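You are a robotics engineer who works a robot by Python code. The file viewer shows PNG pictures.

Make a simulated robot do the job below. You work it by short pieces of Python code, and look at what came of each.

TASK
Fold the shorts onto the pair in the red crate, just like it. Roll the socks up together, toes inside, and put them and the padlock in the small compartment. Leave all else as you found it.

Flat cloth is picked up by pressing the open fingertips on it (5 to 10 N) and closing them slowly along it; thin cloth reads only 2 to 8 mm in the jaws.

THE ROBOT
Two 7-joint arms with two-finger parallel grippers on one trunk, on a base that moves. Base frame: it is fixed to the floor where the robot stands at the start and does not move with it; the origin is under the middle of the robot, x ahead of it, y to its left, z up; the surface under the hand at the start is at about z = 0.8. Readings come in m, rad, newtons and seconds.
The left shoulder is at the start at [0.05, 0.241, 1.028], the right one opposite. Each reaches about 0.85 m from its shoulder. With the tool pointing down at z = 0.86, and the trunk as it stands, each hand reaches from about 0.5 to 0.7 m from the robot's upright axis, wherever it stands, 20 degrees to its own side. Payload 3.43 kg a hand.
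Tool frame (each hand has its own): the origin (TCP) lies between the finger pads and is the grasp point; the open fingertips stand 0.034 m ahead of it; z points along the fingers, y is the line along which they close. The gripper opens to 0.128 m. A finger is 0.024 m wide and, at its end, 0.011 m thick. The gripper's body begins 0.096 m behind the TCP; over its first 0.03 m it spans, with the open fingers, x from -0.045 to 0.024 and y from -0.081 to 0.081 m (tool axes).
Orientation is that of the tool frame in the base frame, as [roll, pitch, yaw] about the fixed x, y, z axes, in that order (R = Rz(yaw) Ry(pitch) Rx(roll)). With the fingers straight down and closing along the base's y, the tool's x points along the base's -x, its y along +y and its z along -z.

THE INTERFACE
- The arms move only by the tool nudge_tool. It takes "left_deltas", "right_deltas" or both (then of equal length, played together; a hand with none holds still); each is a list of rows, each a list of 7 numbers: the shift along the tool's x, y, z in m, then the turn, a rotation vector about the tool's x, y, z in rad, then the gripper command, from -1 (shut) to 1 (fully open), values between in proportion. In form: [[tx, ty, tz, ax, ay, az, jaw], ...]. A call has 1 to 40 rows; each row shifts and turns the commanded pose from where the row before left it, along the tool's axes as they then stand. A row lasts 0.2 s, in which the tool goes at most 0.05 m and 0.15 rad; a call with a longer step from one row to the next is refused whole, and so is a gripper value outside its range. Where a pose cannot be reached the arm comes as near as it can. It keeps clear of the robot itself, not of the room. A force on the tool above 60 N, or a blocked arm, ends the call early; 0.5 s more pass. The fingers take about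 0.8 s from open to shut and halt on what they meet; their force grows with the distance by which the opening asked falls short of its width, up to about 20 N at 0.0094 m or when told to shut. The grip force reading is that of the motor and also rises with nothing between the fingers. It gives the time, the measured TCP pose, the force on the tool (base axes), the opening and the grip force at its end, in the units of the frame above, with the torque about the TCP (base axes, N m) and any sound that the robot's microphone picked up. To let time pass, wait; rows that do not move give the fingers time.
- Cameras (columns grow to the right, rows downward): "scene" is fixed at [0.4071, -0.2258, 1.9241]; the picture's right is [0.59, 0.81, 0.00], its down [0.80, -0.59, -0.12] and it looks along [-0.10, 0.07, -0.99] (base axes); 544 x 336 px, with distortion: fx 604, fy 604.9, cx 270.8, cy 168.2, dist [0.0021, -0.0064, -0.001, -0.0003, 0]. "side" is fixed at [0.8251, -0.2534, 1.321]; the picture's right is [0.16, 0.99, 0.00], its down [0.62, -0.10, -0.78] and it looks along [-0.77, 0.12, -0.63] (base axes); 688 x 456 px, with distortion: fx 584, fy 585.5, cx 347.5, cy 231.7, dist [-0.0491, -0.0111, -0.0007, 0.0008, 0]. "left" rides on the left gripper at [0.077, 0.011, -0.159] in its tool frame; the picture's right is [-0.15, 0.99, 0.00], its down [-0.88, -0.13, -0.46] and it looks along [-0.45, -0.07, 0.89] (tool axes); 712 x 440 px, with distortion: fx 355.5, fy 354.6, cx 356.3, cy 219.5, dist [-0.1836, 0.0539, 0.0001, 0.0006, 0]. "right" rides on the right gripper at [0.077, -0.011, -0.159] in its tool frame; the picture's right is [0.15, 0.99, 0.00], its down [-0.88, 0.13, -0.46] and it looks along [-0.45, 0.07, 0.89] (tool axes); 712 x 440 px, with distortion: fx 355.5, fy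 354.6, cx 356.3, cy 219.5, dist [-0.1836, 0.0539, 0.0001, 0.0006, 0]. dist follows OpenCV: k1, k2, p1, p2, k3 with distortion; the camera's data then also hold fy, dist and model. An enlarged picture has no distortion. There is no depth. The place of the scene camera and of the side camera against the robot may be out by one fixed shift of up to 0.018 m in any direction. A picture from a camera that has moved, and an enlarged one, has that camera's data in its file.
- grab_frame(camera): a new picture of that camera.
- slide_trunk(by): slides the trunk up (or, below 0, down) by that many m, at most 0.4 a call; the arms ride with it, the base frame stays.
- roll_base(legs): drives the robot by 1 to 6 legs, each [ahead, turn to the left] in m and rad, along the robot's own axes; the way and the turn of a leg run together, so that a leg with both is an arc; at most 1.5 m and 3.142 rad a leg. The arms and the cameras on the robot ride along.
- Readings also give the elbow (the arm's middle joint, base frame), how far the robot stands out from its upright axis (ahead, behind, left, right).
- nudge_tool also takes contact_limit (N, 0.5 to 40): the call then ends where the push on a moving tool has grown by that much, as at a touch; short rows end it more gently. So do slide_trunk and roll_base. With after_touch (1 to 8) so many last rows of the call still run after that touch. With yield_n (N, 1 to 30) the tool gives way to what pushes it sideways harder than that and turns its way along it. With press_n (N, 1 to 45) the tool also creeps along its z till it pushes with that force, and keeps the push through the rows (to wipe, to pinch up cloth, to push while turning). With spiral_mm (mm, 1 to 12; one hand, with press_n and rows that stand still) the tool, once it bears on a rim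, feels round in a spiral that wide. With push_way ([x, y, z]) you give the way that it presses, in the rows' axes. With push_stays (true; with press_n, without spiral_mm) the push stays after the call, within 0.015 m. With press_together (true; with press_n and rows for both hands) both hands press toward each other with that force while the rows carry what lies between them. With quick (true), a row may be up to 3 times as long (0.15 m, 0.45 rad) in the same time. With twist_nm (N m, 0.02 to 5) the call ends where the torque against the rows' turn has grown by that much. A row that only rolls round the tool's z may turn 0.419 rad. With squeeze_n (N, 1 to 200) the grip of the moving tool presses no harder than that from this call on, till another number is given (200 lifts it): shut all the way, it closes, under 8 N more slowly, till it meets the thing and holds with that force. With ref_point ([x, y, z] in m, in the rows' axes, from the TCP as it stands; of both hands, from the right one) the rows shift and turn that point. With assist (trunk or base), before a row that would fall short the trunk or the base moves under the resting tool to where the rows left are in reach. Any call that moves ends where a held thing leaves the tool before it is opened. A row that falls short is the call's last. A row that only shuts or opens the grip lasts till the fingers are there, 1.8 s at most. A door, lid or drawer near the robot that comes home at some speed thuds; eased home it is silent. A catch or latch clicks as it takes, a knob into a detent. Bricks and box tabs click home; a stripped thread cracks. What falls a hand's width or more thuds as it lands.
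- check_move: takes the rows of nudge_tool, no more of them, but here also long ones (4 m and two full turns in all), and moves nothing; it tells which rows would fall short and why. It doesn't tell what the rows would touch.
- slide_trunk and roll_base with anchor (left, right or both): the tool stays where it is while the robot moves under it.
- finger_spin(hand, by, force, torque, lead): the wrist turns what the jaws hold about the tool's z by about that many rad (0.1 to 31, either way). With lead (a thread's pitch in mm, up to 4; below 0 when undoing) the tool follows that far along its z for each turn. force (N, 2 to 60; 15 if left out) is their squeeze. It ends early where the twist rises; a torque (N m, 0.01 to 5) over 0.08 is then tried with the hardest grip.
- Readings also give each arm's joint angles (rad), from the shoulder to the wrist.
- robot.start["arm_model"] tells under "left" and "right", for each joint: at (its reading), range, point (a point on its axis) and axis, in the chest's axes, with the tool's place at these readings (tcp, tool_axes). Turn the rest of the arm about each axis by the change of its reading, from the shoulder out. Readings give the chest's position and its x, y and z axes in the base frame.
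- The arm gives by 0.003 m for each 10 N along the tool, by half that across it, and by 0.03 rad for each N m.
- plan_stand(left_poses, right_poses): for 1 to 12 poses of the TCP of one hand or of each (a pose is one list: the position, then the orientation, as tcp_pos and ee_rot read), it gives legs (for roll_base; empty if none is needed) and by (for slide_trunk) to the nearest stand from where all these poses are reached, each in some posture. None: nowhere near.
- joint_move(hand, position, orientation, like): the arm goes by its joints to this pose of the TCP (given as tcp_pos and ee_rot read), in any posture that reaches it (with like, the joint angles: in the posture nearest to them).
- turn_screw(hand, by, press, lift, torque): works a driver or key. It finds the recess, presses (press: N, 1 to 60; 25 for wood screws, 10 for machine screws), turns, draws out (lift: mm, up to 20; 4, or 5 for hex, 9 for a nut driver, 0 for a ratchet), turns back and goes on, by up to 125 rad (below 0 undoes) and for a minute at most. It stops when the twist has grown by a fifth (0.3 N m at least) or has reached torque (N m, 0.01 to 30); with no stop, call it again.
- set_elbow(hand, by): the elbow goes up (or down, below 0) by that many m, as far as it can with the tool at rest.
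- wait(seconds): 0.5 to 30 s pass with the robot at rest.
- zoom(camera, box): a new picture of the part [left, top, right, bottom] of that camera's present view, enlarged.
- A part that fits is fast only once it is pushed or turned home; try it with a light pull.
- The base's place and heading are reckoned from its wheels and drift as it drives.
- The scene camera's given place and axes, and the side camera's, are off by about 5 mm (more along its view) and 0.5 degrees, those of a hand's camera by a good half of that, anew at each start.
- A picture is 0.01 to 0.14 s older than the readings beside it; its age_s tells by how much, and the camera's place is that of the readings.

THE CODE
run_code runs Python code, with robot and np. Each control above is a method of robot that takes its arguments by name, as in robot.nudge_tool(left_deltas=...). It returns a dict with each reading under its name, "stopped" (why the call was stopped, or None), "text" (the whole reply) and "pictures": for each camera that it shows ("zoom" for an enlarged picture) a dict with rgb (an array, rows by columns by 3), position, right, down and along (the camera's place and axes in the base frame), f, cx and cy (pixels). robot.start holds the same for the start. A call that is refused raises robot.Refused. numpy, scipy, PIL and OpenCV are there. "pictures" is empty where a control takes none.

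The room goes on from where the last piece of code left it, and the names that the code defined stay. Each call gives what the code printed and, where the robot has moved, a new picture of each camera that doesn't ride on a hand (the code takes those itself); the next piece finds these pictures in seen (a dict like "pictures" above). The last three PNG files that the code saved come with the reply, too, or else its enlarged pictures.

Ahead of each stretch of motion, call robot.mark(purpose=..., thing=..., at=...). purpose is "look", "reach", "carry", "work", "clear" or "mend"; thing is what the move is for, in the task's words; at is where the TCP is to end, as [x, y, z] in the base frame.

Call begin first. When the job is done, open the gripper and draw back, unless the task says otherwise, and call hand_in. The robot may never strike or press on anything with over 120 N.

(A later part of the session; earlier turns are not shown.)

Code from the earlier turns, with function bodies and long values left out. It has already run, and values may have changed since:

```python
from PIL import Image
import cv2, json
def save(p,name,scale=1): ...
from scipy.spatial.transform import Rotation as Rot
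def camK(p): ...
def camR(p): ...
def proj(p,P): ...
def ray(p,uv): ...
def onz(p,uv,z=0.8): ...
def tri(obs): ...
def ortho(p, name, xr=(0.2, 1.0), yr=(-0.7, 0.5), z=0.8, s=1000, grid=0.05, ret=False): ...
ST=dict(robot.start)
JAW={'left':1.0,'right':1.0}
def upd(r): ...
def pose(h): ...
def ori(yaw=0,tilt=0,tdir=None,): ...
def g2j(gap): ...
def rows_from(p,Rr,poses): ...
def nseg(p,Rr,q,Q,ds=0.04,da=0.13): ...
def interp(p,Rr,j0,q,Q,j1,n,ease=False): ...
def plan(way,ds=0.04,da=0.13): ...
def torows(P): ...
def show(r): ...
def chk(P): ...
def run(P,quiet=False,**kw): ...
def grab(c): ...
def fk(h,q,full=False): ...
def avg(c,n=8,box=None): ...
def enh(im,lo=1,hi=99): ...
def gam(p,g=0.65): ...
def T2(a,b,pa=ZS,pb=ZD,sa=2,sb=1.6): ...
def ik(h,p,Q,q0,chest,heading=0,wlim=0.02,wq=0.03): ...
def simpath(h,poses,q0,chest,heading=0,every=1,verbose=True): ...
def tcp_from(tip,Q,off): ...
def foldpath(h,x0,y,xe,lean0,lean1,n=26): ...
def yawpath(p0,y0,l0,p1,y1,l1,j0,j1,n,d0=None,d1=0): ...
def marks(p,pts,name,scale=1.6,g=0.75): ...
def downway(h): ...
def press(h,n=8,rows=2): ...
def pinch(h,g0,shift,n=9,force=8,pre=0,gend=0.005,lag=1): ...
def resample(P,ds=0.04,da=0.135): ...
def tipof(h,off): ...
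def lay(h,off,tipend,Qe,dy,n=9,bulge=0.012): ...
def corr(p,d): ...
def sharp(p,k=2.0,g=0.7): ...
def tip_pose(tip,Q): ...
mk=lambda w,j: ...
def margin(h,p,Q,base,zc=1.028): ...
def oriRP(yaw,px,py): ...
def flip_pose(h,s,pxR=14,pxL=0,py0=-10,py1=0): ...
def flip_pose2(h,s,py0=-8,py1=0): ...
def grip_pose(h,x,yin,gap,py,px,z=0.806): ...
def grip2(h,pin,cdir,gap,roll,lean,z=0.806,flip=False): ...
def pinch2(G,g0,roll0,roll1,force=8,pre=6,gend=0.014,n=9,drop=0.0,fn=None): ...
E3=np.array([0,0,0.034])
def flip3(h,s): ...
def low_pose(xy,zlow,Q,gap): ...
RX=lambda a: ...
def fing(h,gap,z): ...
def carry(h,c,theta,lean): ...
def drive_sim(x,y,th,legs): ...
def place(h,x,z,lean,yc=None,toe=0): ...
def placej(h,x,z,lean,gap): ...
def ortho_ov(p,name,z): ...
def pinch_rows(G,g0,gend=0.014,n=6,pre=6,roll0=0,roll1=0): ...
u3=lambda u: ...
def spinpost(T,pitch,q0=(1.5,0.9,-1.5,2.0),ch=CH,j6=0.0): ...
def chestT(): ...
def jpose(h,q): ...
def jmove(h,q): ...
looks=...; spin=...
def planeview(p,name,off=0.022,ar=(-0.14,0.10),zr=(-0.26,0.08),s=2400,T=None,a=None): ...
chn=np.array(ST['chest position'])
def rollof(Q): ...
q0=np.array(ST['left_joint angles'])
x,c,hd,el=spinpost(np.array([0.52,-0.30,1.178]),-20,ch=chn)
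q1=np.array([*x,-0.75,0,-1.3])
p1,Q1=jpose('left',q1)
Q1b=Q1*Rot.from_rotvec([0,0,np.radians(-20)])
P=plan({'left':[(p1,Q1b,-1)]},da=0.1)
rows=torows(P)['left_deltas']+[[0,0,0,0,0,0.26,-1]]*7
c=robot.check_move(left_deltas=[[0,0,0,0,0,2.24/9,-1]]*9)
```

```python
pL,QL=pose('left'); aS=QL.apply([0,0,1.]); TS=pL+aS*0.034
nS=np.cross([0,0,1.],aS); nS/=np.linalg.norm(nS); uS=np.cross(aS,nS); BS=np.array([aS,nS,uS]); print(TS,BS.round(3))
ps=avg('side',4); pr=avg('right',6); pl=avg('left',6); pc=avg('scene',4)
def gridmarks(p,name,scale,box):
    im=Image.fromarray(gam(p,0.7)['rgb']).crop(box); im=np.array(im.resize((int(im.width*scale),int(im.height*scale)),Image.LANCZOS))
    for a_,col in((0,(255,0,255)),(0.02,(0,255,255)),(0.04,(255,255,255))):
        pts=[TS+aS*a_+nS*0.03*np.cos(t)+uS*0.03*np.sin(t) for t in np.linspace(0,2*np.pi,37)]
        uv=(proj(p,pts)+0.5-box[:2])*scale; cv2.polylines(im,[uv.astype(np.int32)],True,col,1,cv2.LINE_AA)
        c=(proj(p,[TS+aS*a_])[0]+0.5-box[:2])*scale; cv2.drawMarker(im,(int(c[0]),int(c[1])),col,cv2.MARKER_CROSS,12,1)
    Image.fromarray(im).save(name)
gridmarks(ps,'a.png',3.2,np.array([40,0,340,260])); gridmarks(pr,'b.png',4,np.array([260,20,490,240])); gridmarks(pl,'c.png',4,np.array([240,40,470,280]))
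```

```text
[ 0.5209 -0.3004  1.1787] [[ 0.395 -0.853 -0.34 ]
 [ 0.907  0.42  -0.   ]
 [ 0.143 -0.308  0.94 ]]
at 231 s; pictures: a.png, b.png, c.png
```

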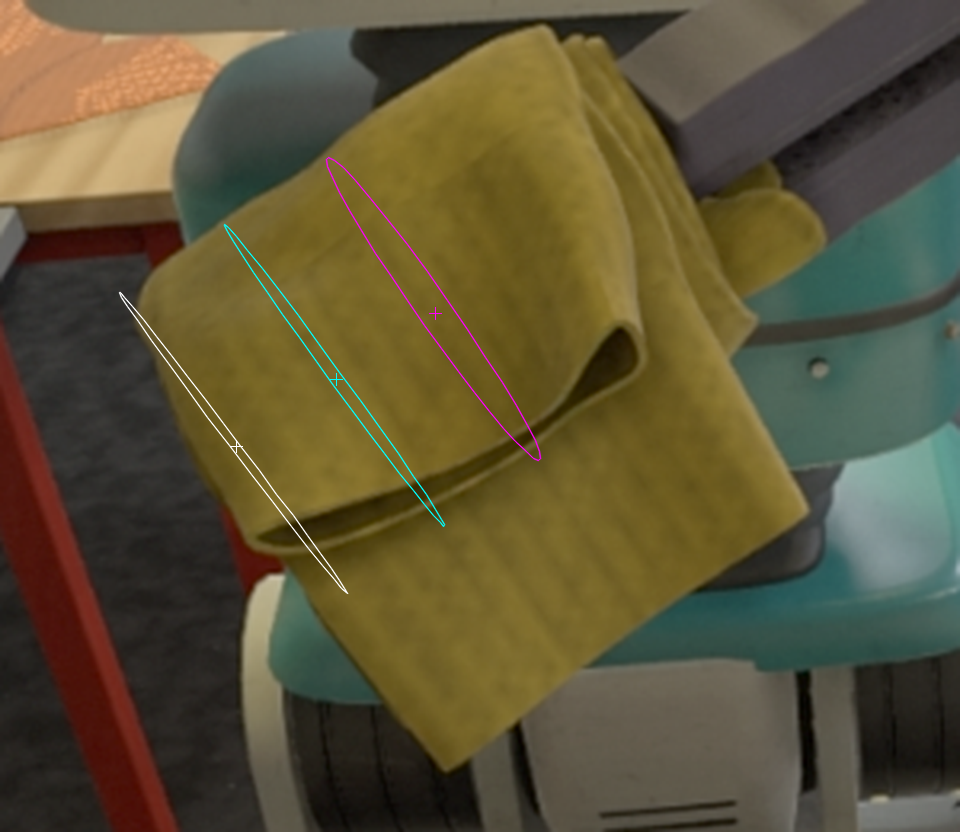

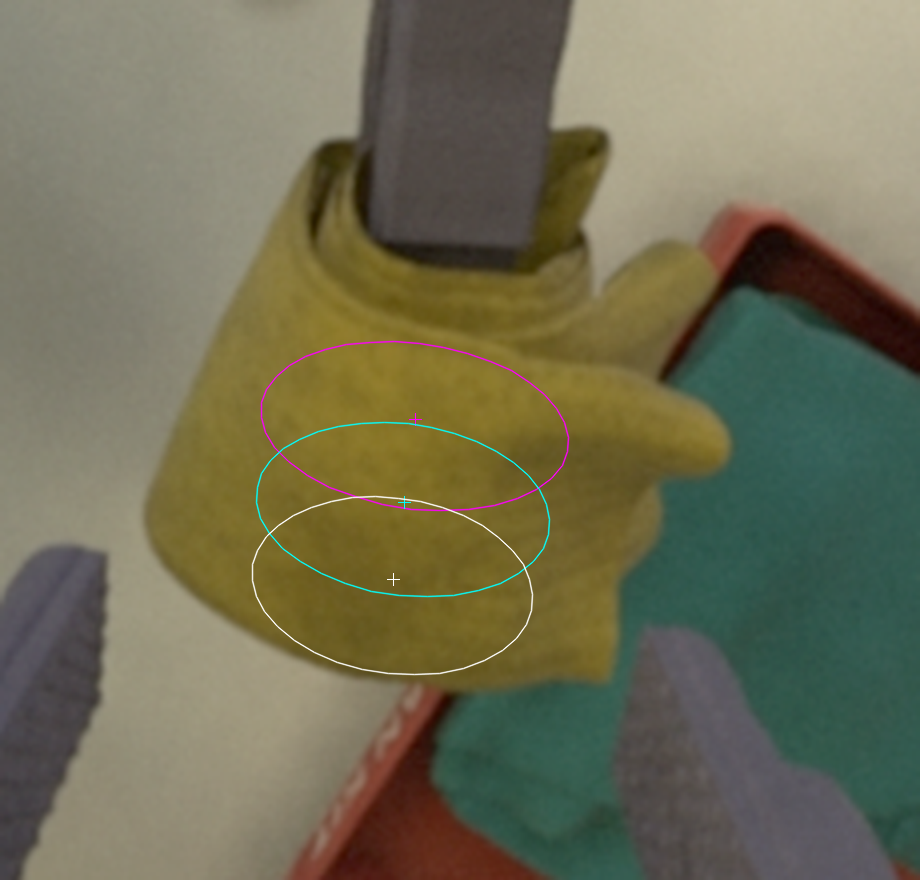

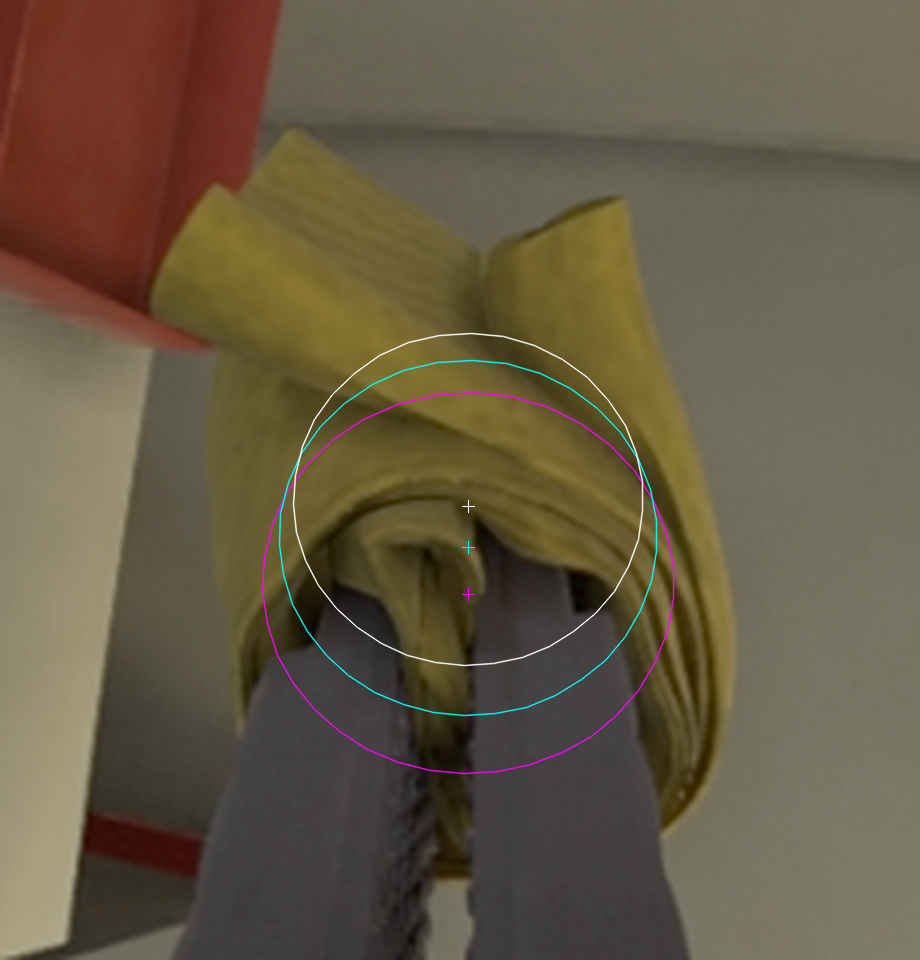

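```python
lam=np.radians(45)
dV=-uS*np.cos(lam)+nS*np.sin(lam); cV=nS*np.cos(lam)+uS*np.sin(lam); xV=-aS
QV=Rot.from_matrix(np.array([xV,np.cross(dV,xV),dV]).T)
pVg=TS+aS*0.021+cV*0.003+dV*(0.030-0.034)
p,Q=pose('right')
pre=pVg-dV*0.08
P={'right':interp(p,Q,JAW['right'],pre,QV,1,9)+interp(pre,QV,1,pVg,QV,1,4)}
P['right']=[(a,b,min(1,JAW['right']+0.22*(i+1))) for i,(a,b,_) in enumerate(P['right'])]
c=chk(P); simpath('right',P['right'],ST['right_joint angles'],ST['chest position'],every=3)
for a,b,j in P['right']:
    g=(j+1)*0.064; print([ (BS@(a+b.apply([0,s*g/2,0.034])-TS)).round(3).tolist() for s in(-1,1)])
```

```text
check: every row is in reach
r 0 [ 0.521 -0.325  1.288] q [ 2.36  0.21 -1.7   1.29 -0.87  1.74 -0.84] err 0.000 0.000 el [ 0.37 -0.59  1.44] wr [ 0.51 -0.34  1.52]
r 3 [ 0.508 -0.339  1.266] q [ 2.38  0.49 -1.67  1.73 -0.99  1.4  -0.66] err 0.000 0.000 el [ 0.34 -0.68  1.42] wr [ 0.45 -0.4   1.49]
r 6 [ 0.495 -0.352  1.244] q [ 2.39  0.74 -1.69  2.11 -1.22  1.11 -0.45] err 0.000 0.000 el [ 0.32 -0.74  1.39] wr [ 0.39 -0.45  1.43]
r 9 [ 0.497 -0.351  1.216] q [ 2.34  0.86 -1.74  2.33 -1.54  0.92 -0.22] err 0.000 0.000 el [ 0.31 -0.77  1.37] wr [ 0.37 -0.47  1.37]
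r 12 [ 0.529 -0.32   1.176] q [ 2.23  0.72 -1.82  2.26 -1.75  0.84 -0.1 ] err 0.000 0.000 el [ 0.35 -0.74  1.37] wr [ 0.4  -0.44  1.33]
[[-0.006, -0.051, 0.074], [-0.005, 0.037, 0.083]]
[[-0.002, -0.061, 0.063], [-0.002, 0.041, 0.082]]
[[0.002, -0.07, 0.051], [0.001, 0.044, 0.082]]
[[0.006, -0.076, 0.039], [0.004, 0.044, 0.083]]
[[0.009, -0.077, 0.028], [0.007, 0.039, 0.083]]
[[0.012, -0.078, 0.019], [0.01, 0.033, 0.083]]
[[0.016, -0.078, 0.009], [0.013, 0.026, 0.083]]
[[0.018, -0.078, 0.0], [0.017, 0.019, 0.083]]
[[0.021, -0.078, -0.008], [0.021, 0.012, 0.083]]
[[0.021, -0.064, -0.022], [0.021, 0.026, 0.069]]
[[0.021, -0.05, -0.036], [0.021, 0.04, 0.054]]
[[0.021, -0.036, -0.05], [0.021, 0.054, 0.04]]
[[0.021, -0.022, -0.064], [0.021, 0.069, 0.026]]
at 231 s; pictures: scene, side
```

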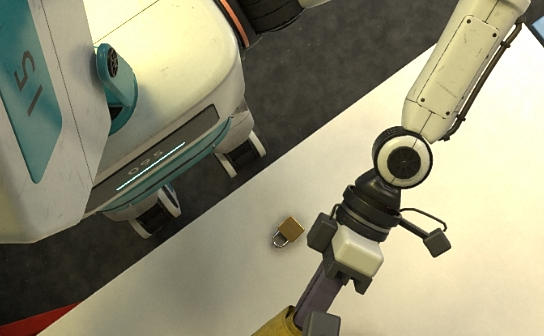

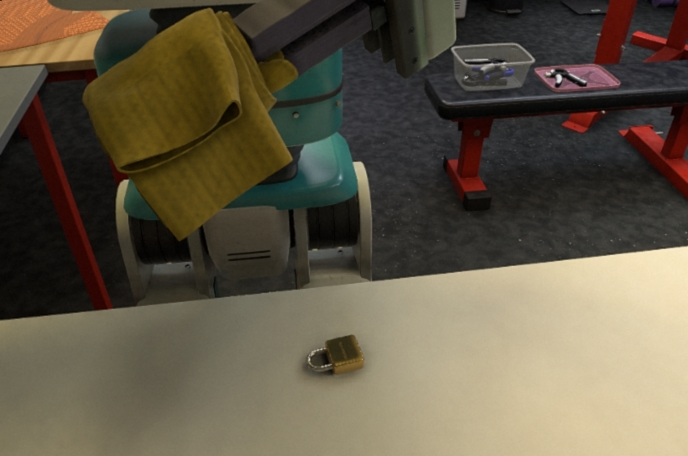

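```python
robot.mark(purpose='reach',thing='socks',at=pVg.round(3).tolist())
r=run(P); looks()
```

```text
t=233.7 stop=None
 left p=[0.5076, -0.2714, 1.1902] rpy=[110.1   9.   28.2] F=[-1.1, 1.0, -4.0] gap=0.0070 g=17.5 q=[2.508, 0.941, -2.41, 2.358, -2.731, -0.007, -3.028] el=[0.275, 0.179, 1.366]
 right p=[0.5301, -0.3191, 1.1755] rpy=[134.9 -19.8 115. ] F=[0.5, -1.8, 1.3] gap=0.1280 g=0.0 q=[2.121, 0.731, -1.705, 2.26, -1.777, 0.92, -0.124] el=[0.358, -0.738, 1.344]
 base [0.0985, -0.302, -0.002] chest [0.099, -0.3046, 1.2188] 
  right joints allow a turn about the tool's z of: [3.142, -2.967]
at 234 s; pictures: scene, side, r.png, l.png, side.png
```

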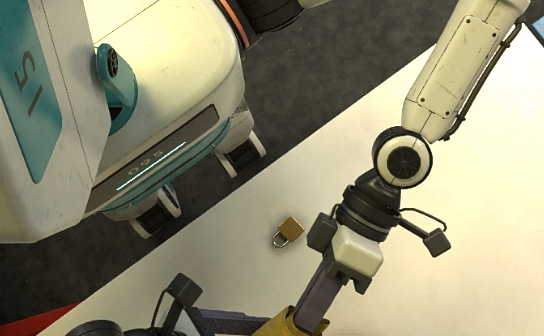

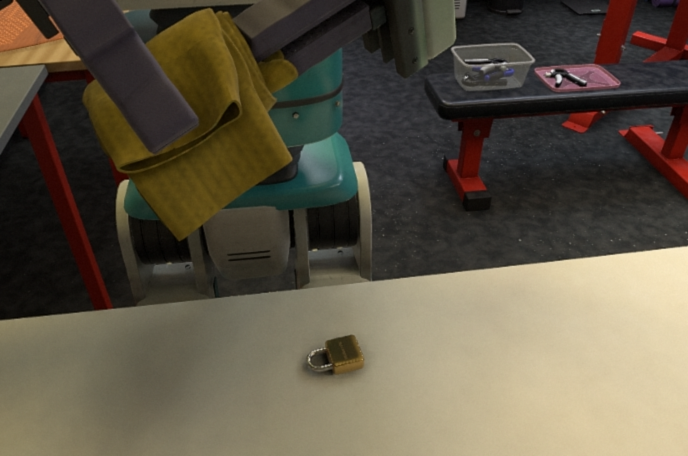

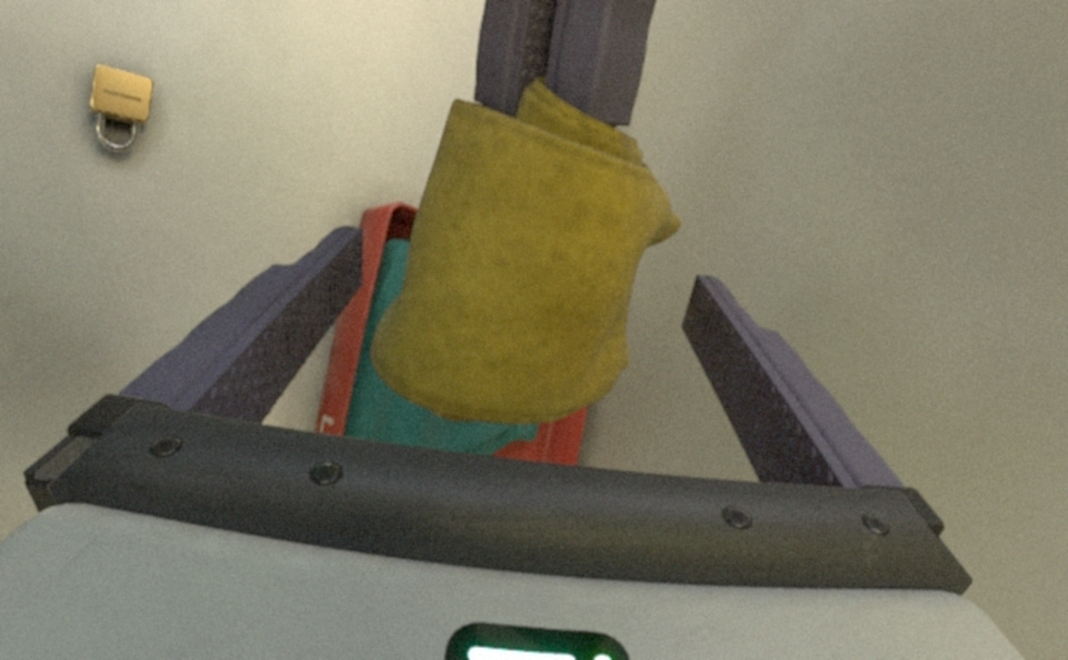

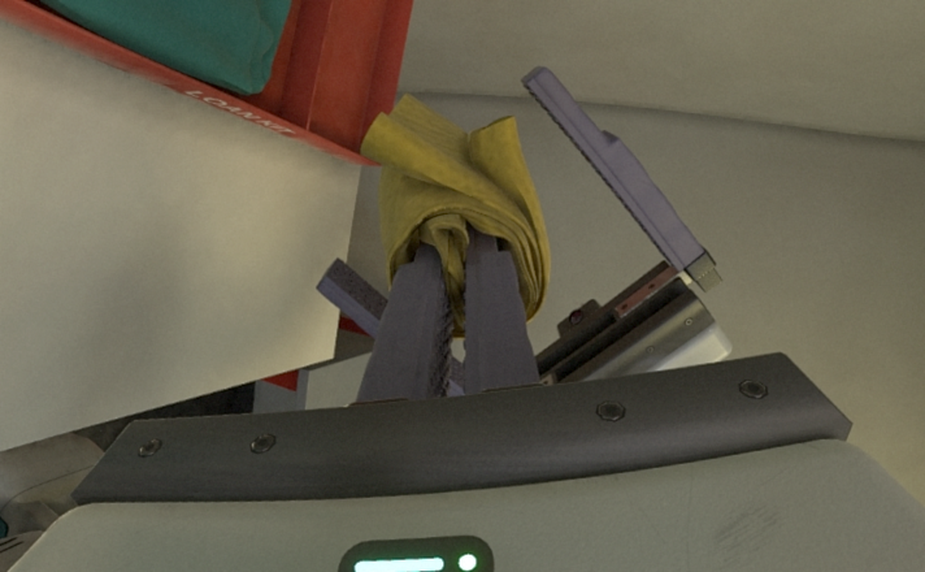

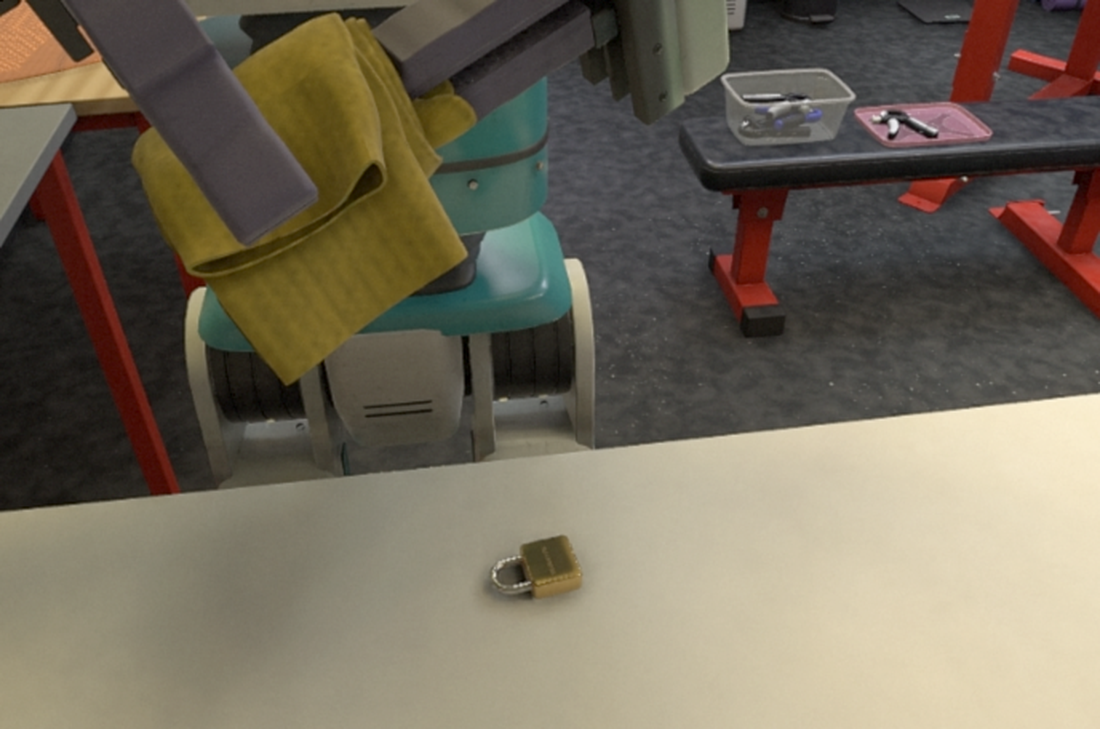

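```python
gv=[0.11,0.095,0.08,0.068,0.056,0.046,0.038,0.031,0.025,0.02,0.015,0.01,0.005,0,0,0]
rr=[[0,0,0.0003,0,0,0,g2j(g)] for g in gv]
rl=[[0,0,0,0,0,0,-1 if i<13 else g2j(0.014)] for i in range(len(gv))]
r=upd(robot.nudge_tool(right_deltas=rr,left_deltas=rl)); JAW['right']=-1; JAW['left']=g2j(0.014); show(r); looks()
```

```text
t=244.2 stop=None
 left p=[0.5073, -0.2694, 1.1901] rpy=[110.4   9.   28.5] F=[-5.2, 5.8, -2.8] gap=0.0128 g=0.0 q=[2.525, 0.939, -2.426, 2.36, -2.728, -0.01, -3.025] el=[0.273, 0.179, 1.368]
 right p=[0.5332, -0.3198, 1.1731] rpy=[134.4 -20.  115. ] F=[2.6, -6.1, 1.7] gap=0.0176 g=19.8 q=[2.124, 0.733, -1.728, 2.26, -1.798, 0.901, -0.113] el=[0.357, -0.739, 1.344]
 base [0.0985, -0.302, -0.002] chest [0.0986, -0.3047, 1.2188] 
  left joints allow a turn about the tool's z of: [0.0, -6.283] | right joints allow a turn about the tool's z of: [3.142, -2.967]
at 245 s; pictures: scene, side, r.png, l.png, side.png
```

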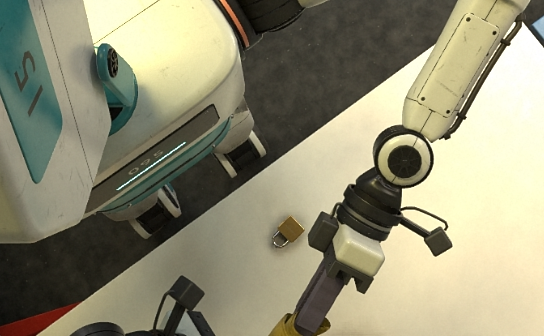

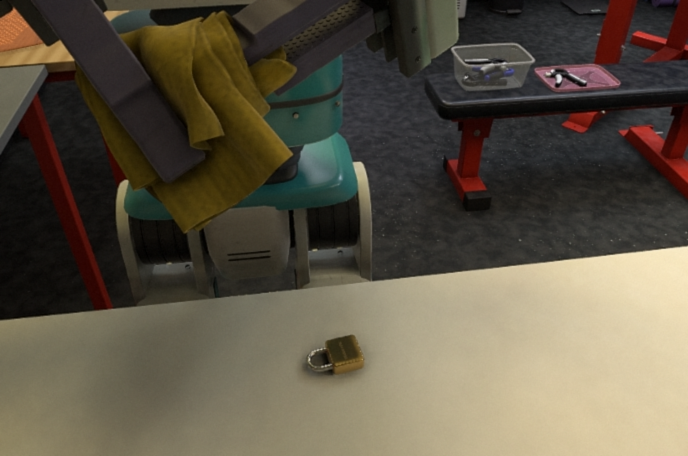

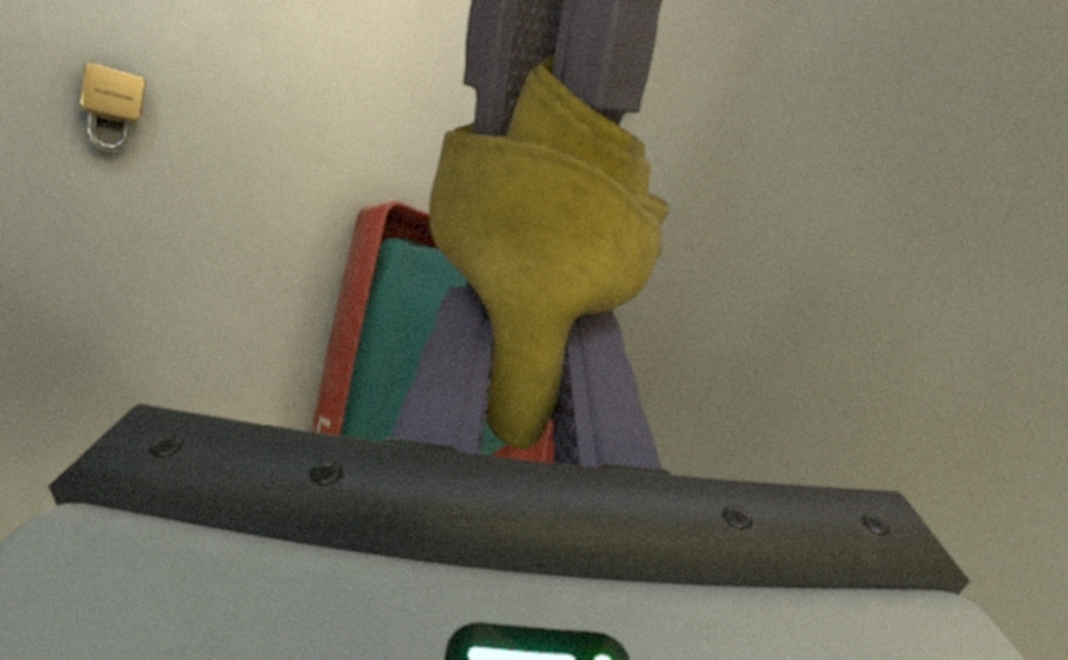

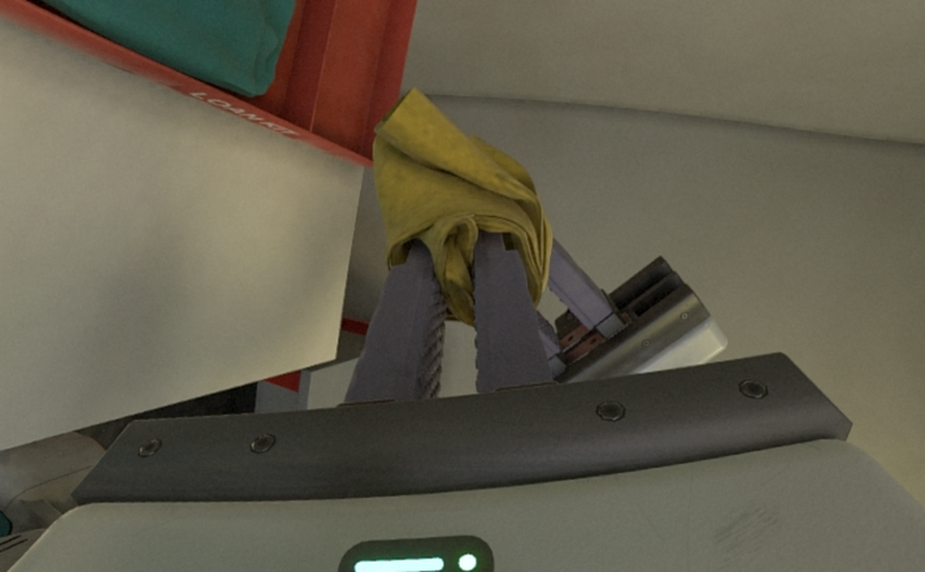

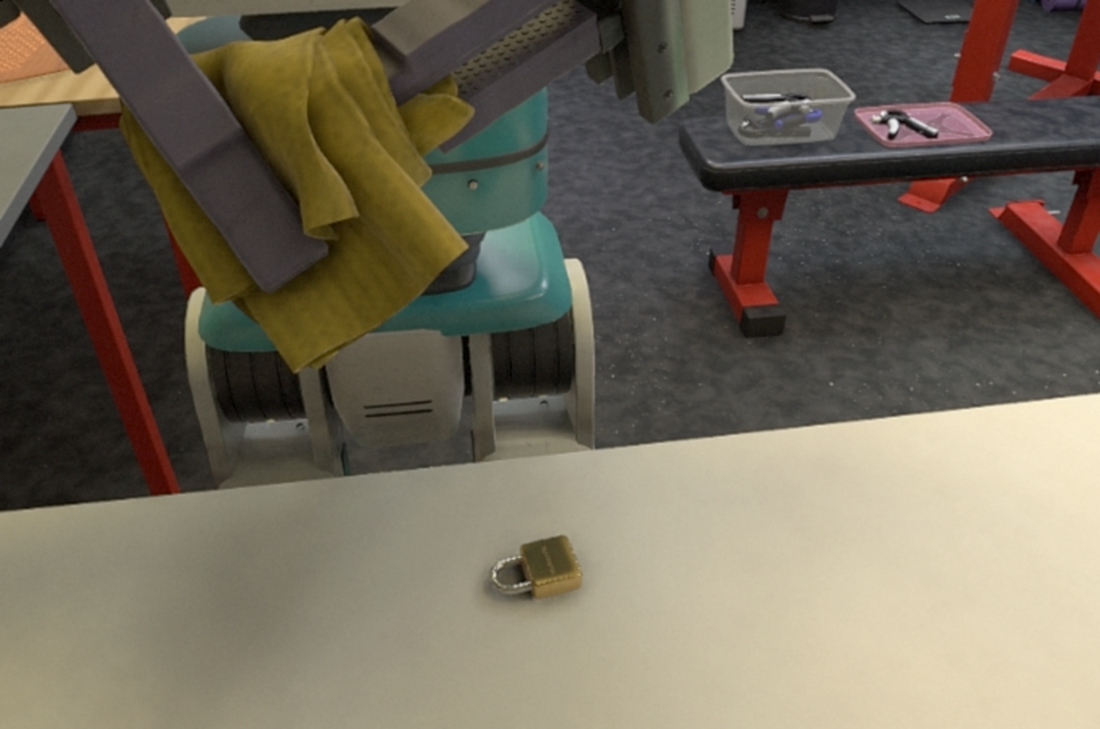

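```python
p,Q=pose('right'); pOff=p+aS*0.085
P=plan({'right':[(p+aS*0.04,Q,-1),(pOff,Q,-1)]},ds=0.008)
c=chk(P)
if 'every row' in c['text']:
    robot.mark(purpose='carry',thing='socks',at=pOff.round(3).tolist())
    r=run(P,contact_limit=25); looks()
```

```text
check: every row is in reach
t=248.5 stop=None
 left p=[0.5072, -0.2717, 1.1903] rpy=[110.3   8.9  28.1] F=[-1.0, -1.2, -1.1] gap=0.0137 g=0.0 q=[2.515, 0.935, -2.416, 2.356, -2.73, -0.01, -3.026] el=[0.275, 0.178, 1.368]
 right p=[0.5659, -0.39, 1.1435] rpy=[134.6 -20.  115.2] F=[0.8, 0.3, 1.1] gap=0.0153 g=14.7 q=[2.032, 0.969, -1.784, 2.239, -1.756, 0.819, -0.419] el=[0.322, -0.79, 1.3]
 base [0.0985, -0.302, -0.002] chest [0.0986, -0.3049, 1.2188] 
  right joints allow a turn about the tool's z of: [3.491, -2.618]
at 248 s; pictures: scene, side, r.png, l.png, side.png
```

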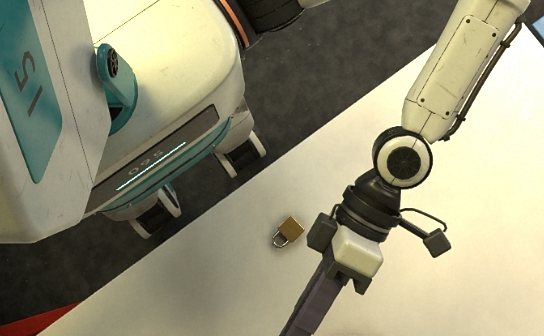

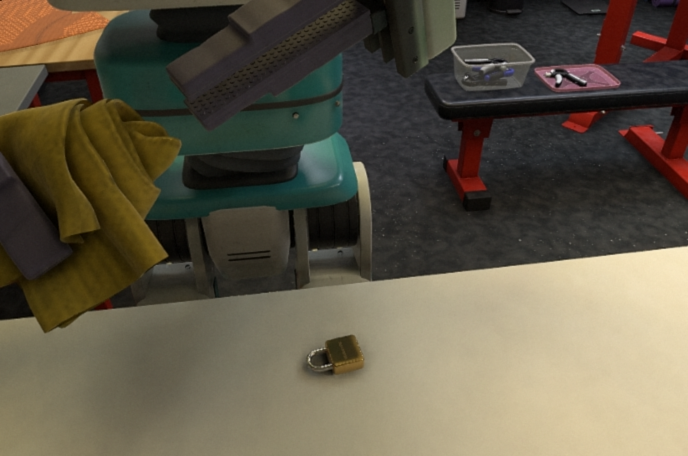

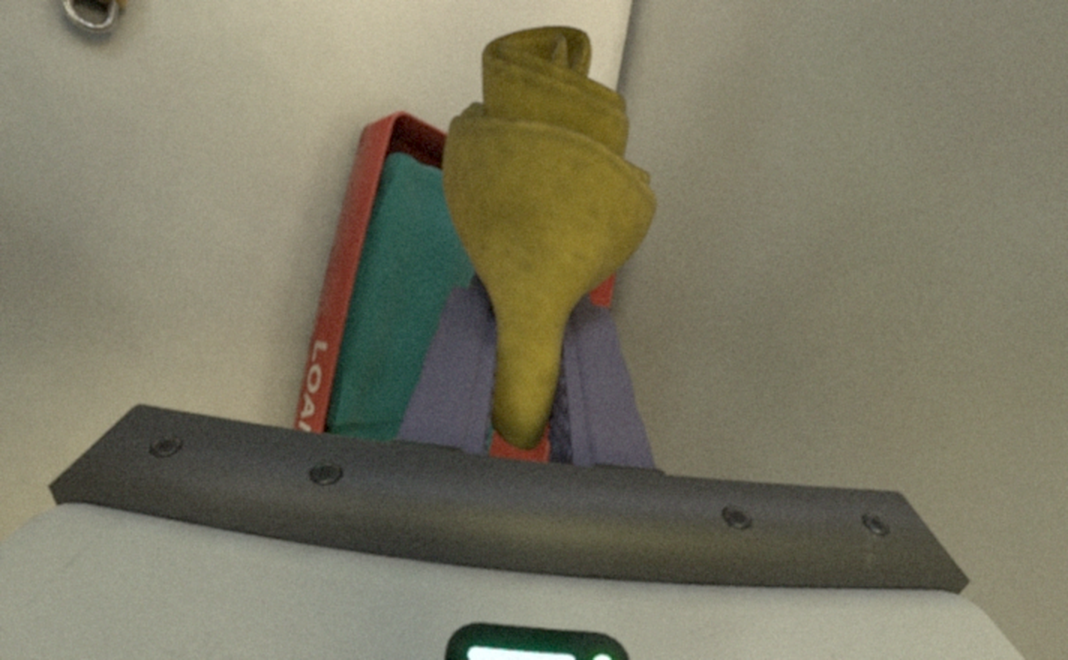

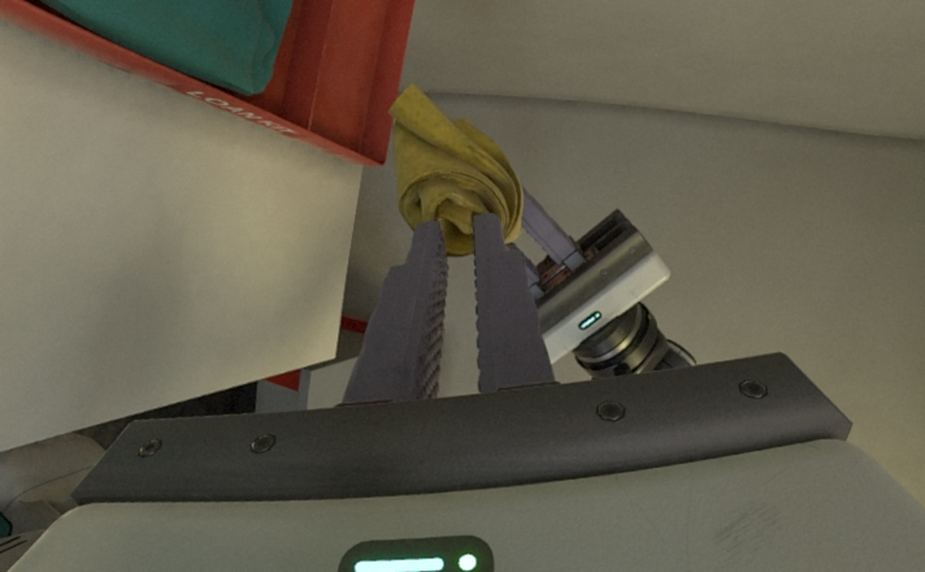

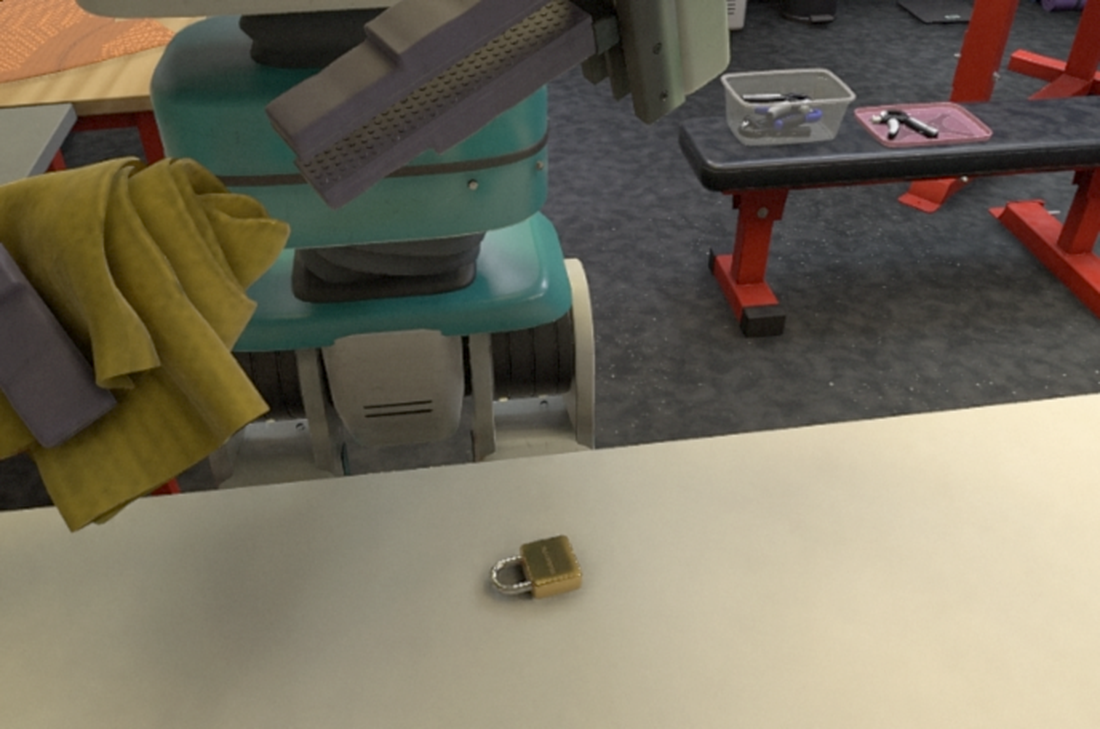

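```python
z=avg('left',6,box=[285,50,435,215]); save(gam(z,0.7),'a.png',1.4)
z=avg('side',3,box=[0,70,220,350]); save(gam(z,0.7),'b.png',1.4)
z=avg('right',6,box=[260,0,480,220]); save(gam(z,0.7),'c.png',1.4)
```

```text
at 248 s; pictures: a.png, b.png, c.png
```

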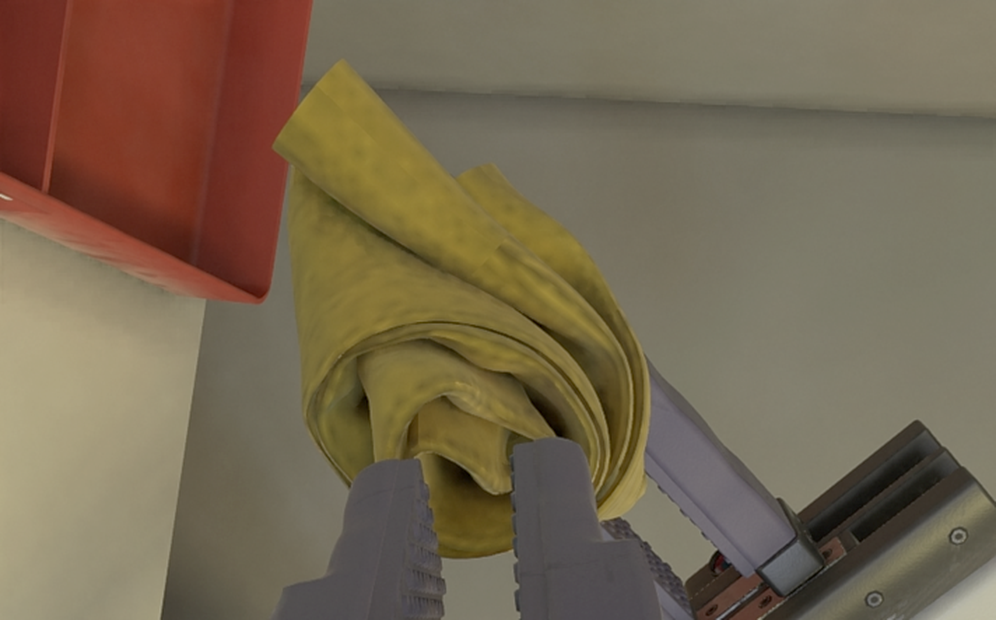

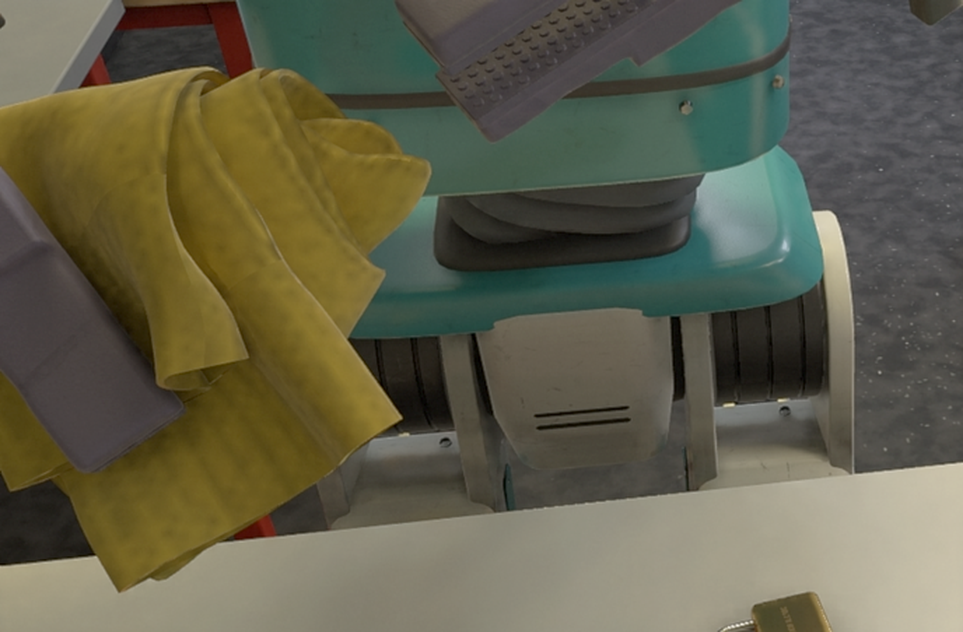

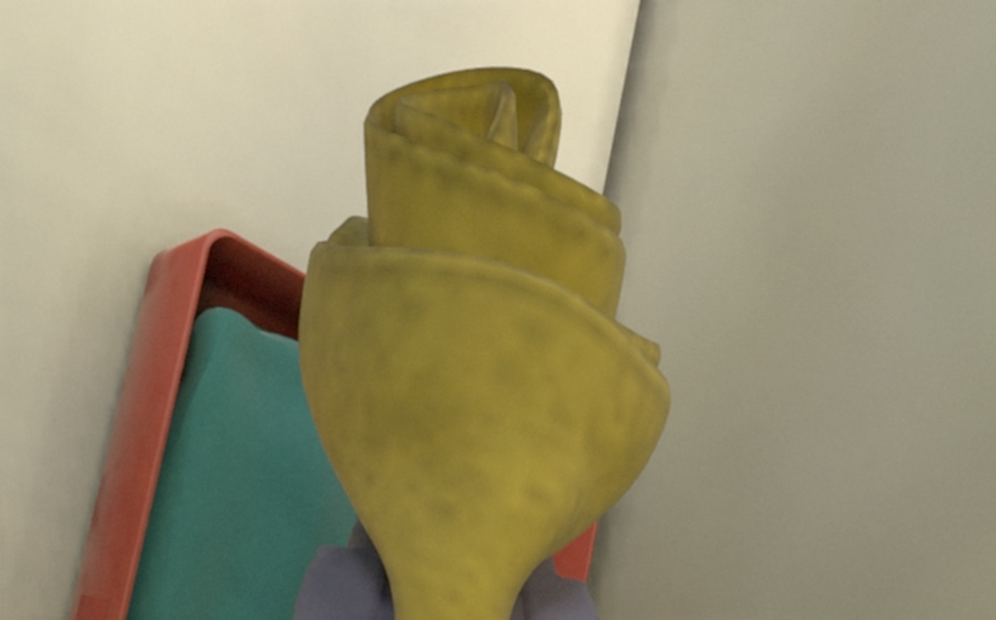

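```python
def Qlean(hd,lam,phi):
    # fingers lean toward heading hd by lam; phi=0: tool x to the left of that heading, phi=180: to the right
    h=np.radians(hd); l=np.radians(lam); f=np.array([np.cos(h),np.sin(h),0]); z=f*np.sin(l)+np.array([0,0,-np.cos(l)]); x=np.array([-f[1],f[0],0])
    return Rot.from_matrix(np.array([x,np.cross(z,x),z]).T)*Rot.from_rotvec([0,0,np.radians(phi)])
p,Q=pose('right'); zV=Q.apply([0,0,1.]); hd0=np.degrees(np.arctan2(zV[1],zV[0])); lam0=np.degrees(np.arccos(-zV[2])); ph0=np.degrees((Qlean(hd0,lam0,0).inv()*Q).as_rotvec()[2]); print(hd0,lam0,ph0)
QF=Qlean(0,38,180); tipH=np.array([0.835,-0.645,0.925]); pHv=tipH-QF.apply(E3)
n=24; PR=[]
for i in range(1,n+1):
    s=i/n; e=0.6*s+0.4*(0.5-0.5*np.cos(np.pi*s))
    pp=p+(pHv-p)*e; pp[2]=p[2]+(pHv[2]-p[2])*e**1.6
    PR.append((pp,Qlean(hd0*(1-e),lam0+(38-lam0)*e,ph0+(180-ph0)*e),-1))
q0=np.array(ST['left_joint angles']); q1=np.array([1.9,1.35,-1.85,1.85,-2.3,0,-2.4]); PLs=[]
pl0,Ql0=pose('left'); a0,B0=jpose('left',q0)
for i in range(1,n+1):
    s=np.clip((i-2)/(n-4),0,1); e=0.5-0.5*np.cos(np.pi*s); a,B=jpose('left',q0+(q1-q0)*e)
    PLs.append((a+(pl0-a0),B*(B0.inv()*Ql0),JAW['left']+(0.3-JAW['left'])*e))
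P={'right':PR,'left':PLs}
for h in P: print(h,np.abs(np.array(torows(P)[h+'_deltas'])[:,:3]).max(),np.linalg.norm(np.array(torows(P)[h+'_deltas'])[:,3:6],axis=1).max())
print([x[0].round(3).tolist() for x in PLs[::4]],PLs[-1][0])
c=chk(P); qe,_=simpath('right',PR,ST['right_joint angles'],ST['chest position'],every=6)
simpath('right',[(np.array([0.85,-0.645,0.85])-QF.apply(E3),QF,0),(np.array([0.825,-0.645,0.82])-QF.apply(E3),QF,0)],qe,ST['chest position'])
```

```text
43.84937965441939 48.7244357484468 27.065365738338567
right 0.017241533870785464 0.16739352280102554
left 0.02518254394379475 0.12661901909145454
[[0.507, -0.272, 1.19], [0.52, -0.268, 1.198], [0.573, -0.239, 1.227], [0.644, -0.164, 1.252], [0.696, -0.064, 1.258], [0.714, -0.003, 1.255]] [ 0.7145 -0.0004  1.2551]
check: every row is in reach
r 0 [ 0.573 -0.397  1.143] q [ 2.03  0.97 -1.78  2.22 -1.75  0.83 -0.36] err 0.000 0.000 el [ 0.32 -0.79  1.3 ] wr [ 0.44 -0.52  1.3 ]
r 6 [ 0.629 -0.455  1.122] q [ 1.96  1.   -1.8   2.08 -1.79  0.87  0.22] err 0.000 0.000 el [ 0.32 -0.8   1.28] wr [ 0.49 -0.55  1.29]
r 12 [ 0.703 -0.531  1.07 ] q [ 1.81  0.97 -1.8   1.82 -1.88  0.87  1.03] err 0.000 0.000 el [ 0.33 -0.79  1.26] wr [ 0.55 -0.58  1.24]
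r 18 [ 0.773 -0.603  1.   ] q [ 1.62  0.86 -1.77  1.46 -1.92  0.82  1.77] err 0.000 0.000 el [ 0.36 -0.77  1.23] wr [ 0.62 -0.62  1.18]
r 23 [ 0.814 -0.645  0.952] q [ 1.5   0.74 -1.72  1.14 -1.88  0.77  2.14] err 0.000 0.000 el [ 0.39 -0.74  1.2 ] wr [ 0.67 -0.64  1.14]
r 0 [ 0.829 -0.645  0.877] q [ 1.35  0.62 -1.72  0.9  -1.85  0.63  2.06] err 0.000 0.000 el [ 0.41 -0.71  1.16] wr [ 0.68 -0.64  1.06]
r 1 [ 0.804 -0.645  0.847] q [ 1.31  0.68 -1.75  1.02 -1.98  0.58  2.21] err 0.000 0.000 el [ 0.39 -0.72  1.15] wr [ 0.66 -0.64  1.03]
at 248 s; pictures: scene, side
```

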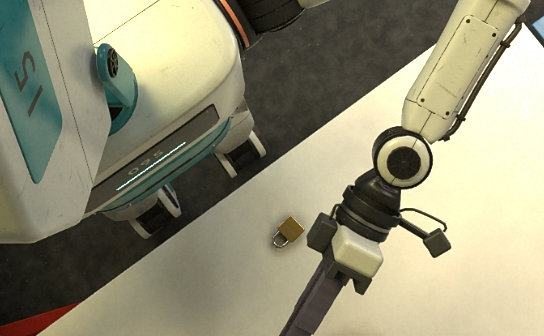

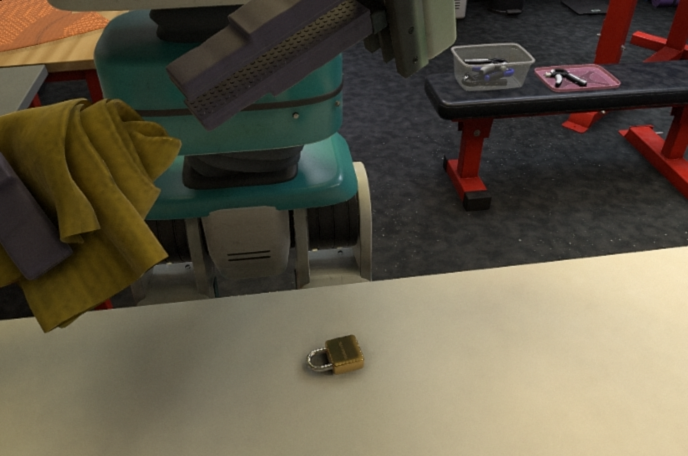

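```python
P2=resample(P,ds=0.04,da=0.135); print(len(P2['right']))
c=chk(P2)
if 'every row' in c['text']:
    robot.mark(purpose='carry',thing='socks',at=[0.804,-0.645,0.847])
    r=run(P2)
    pr=avg('right',6); save(gam(pr,0.7),'r.png',1.8)
    ortho(gam(pr,0.7),'o.png',(0.6,1.02),(-0.85,-0.5),0.86,2000,0.02)
```

```text
25
check: every row is in reach
t=254.0 stop=None
 left p=[0.7145, 0.0006, 1.2551] rpy=[71.9 86.  43.7] F=[-0.7, -2.5, -1.3] gap=0.0814 g=0.0 q=[1.957, 1.347, -1.911, 1.847, -2.203, -0.012, -2.485] el=[0.232, 0.234, 1.245]
 right p=[0.8129, -0.6447, 0.9519] rpy=[-142.1   -0.1  -90.1] F=[-0.8, 0.6, 1.1] gap=0.0146 g=14.7 q=[1.503, 0.742, -1.728, 1.145, -1.885, 0.777, 2.152] el=[0.39, -0.741, 1.199]
 base [0.0985, -0.302, -0.002] chest [0.0987, -0.3047, 1.2181] 
  left joints allow a turn about the tool's z of: [1.047, -6.283] | right joints allow a turn about the tool's z of: [0.873, -5.061]
at 255 s; pictures: scene, side, r.png, o.png
```

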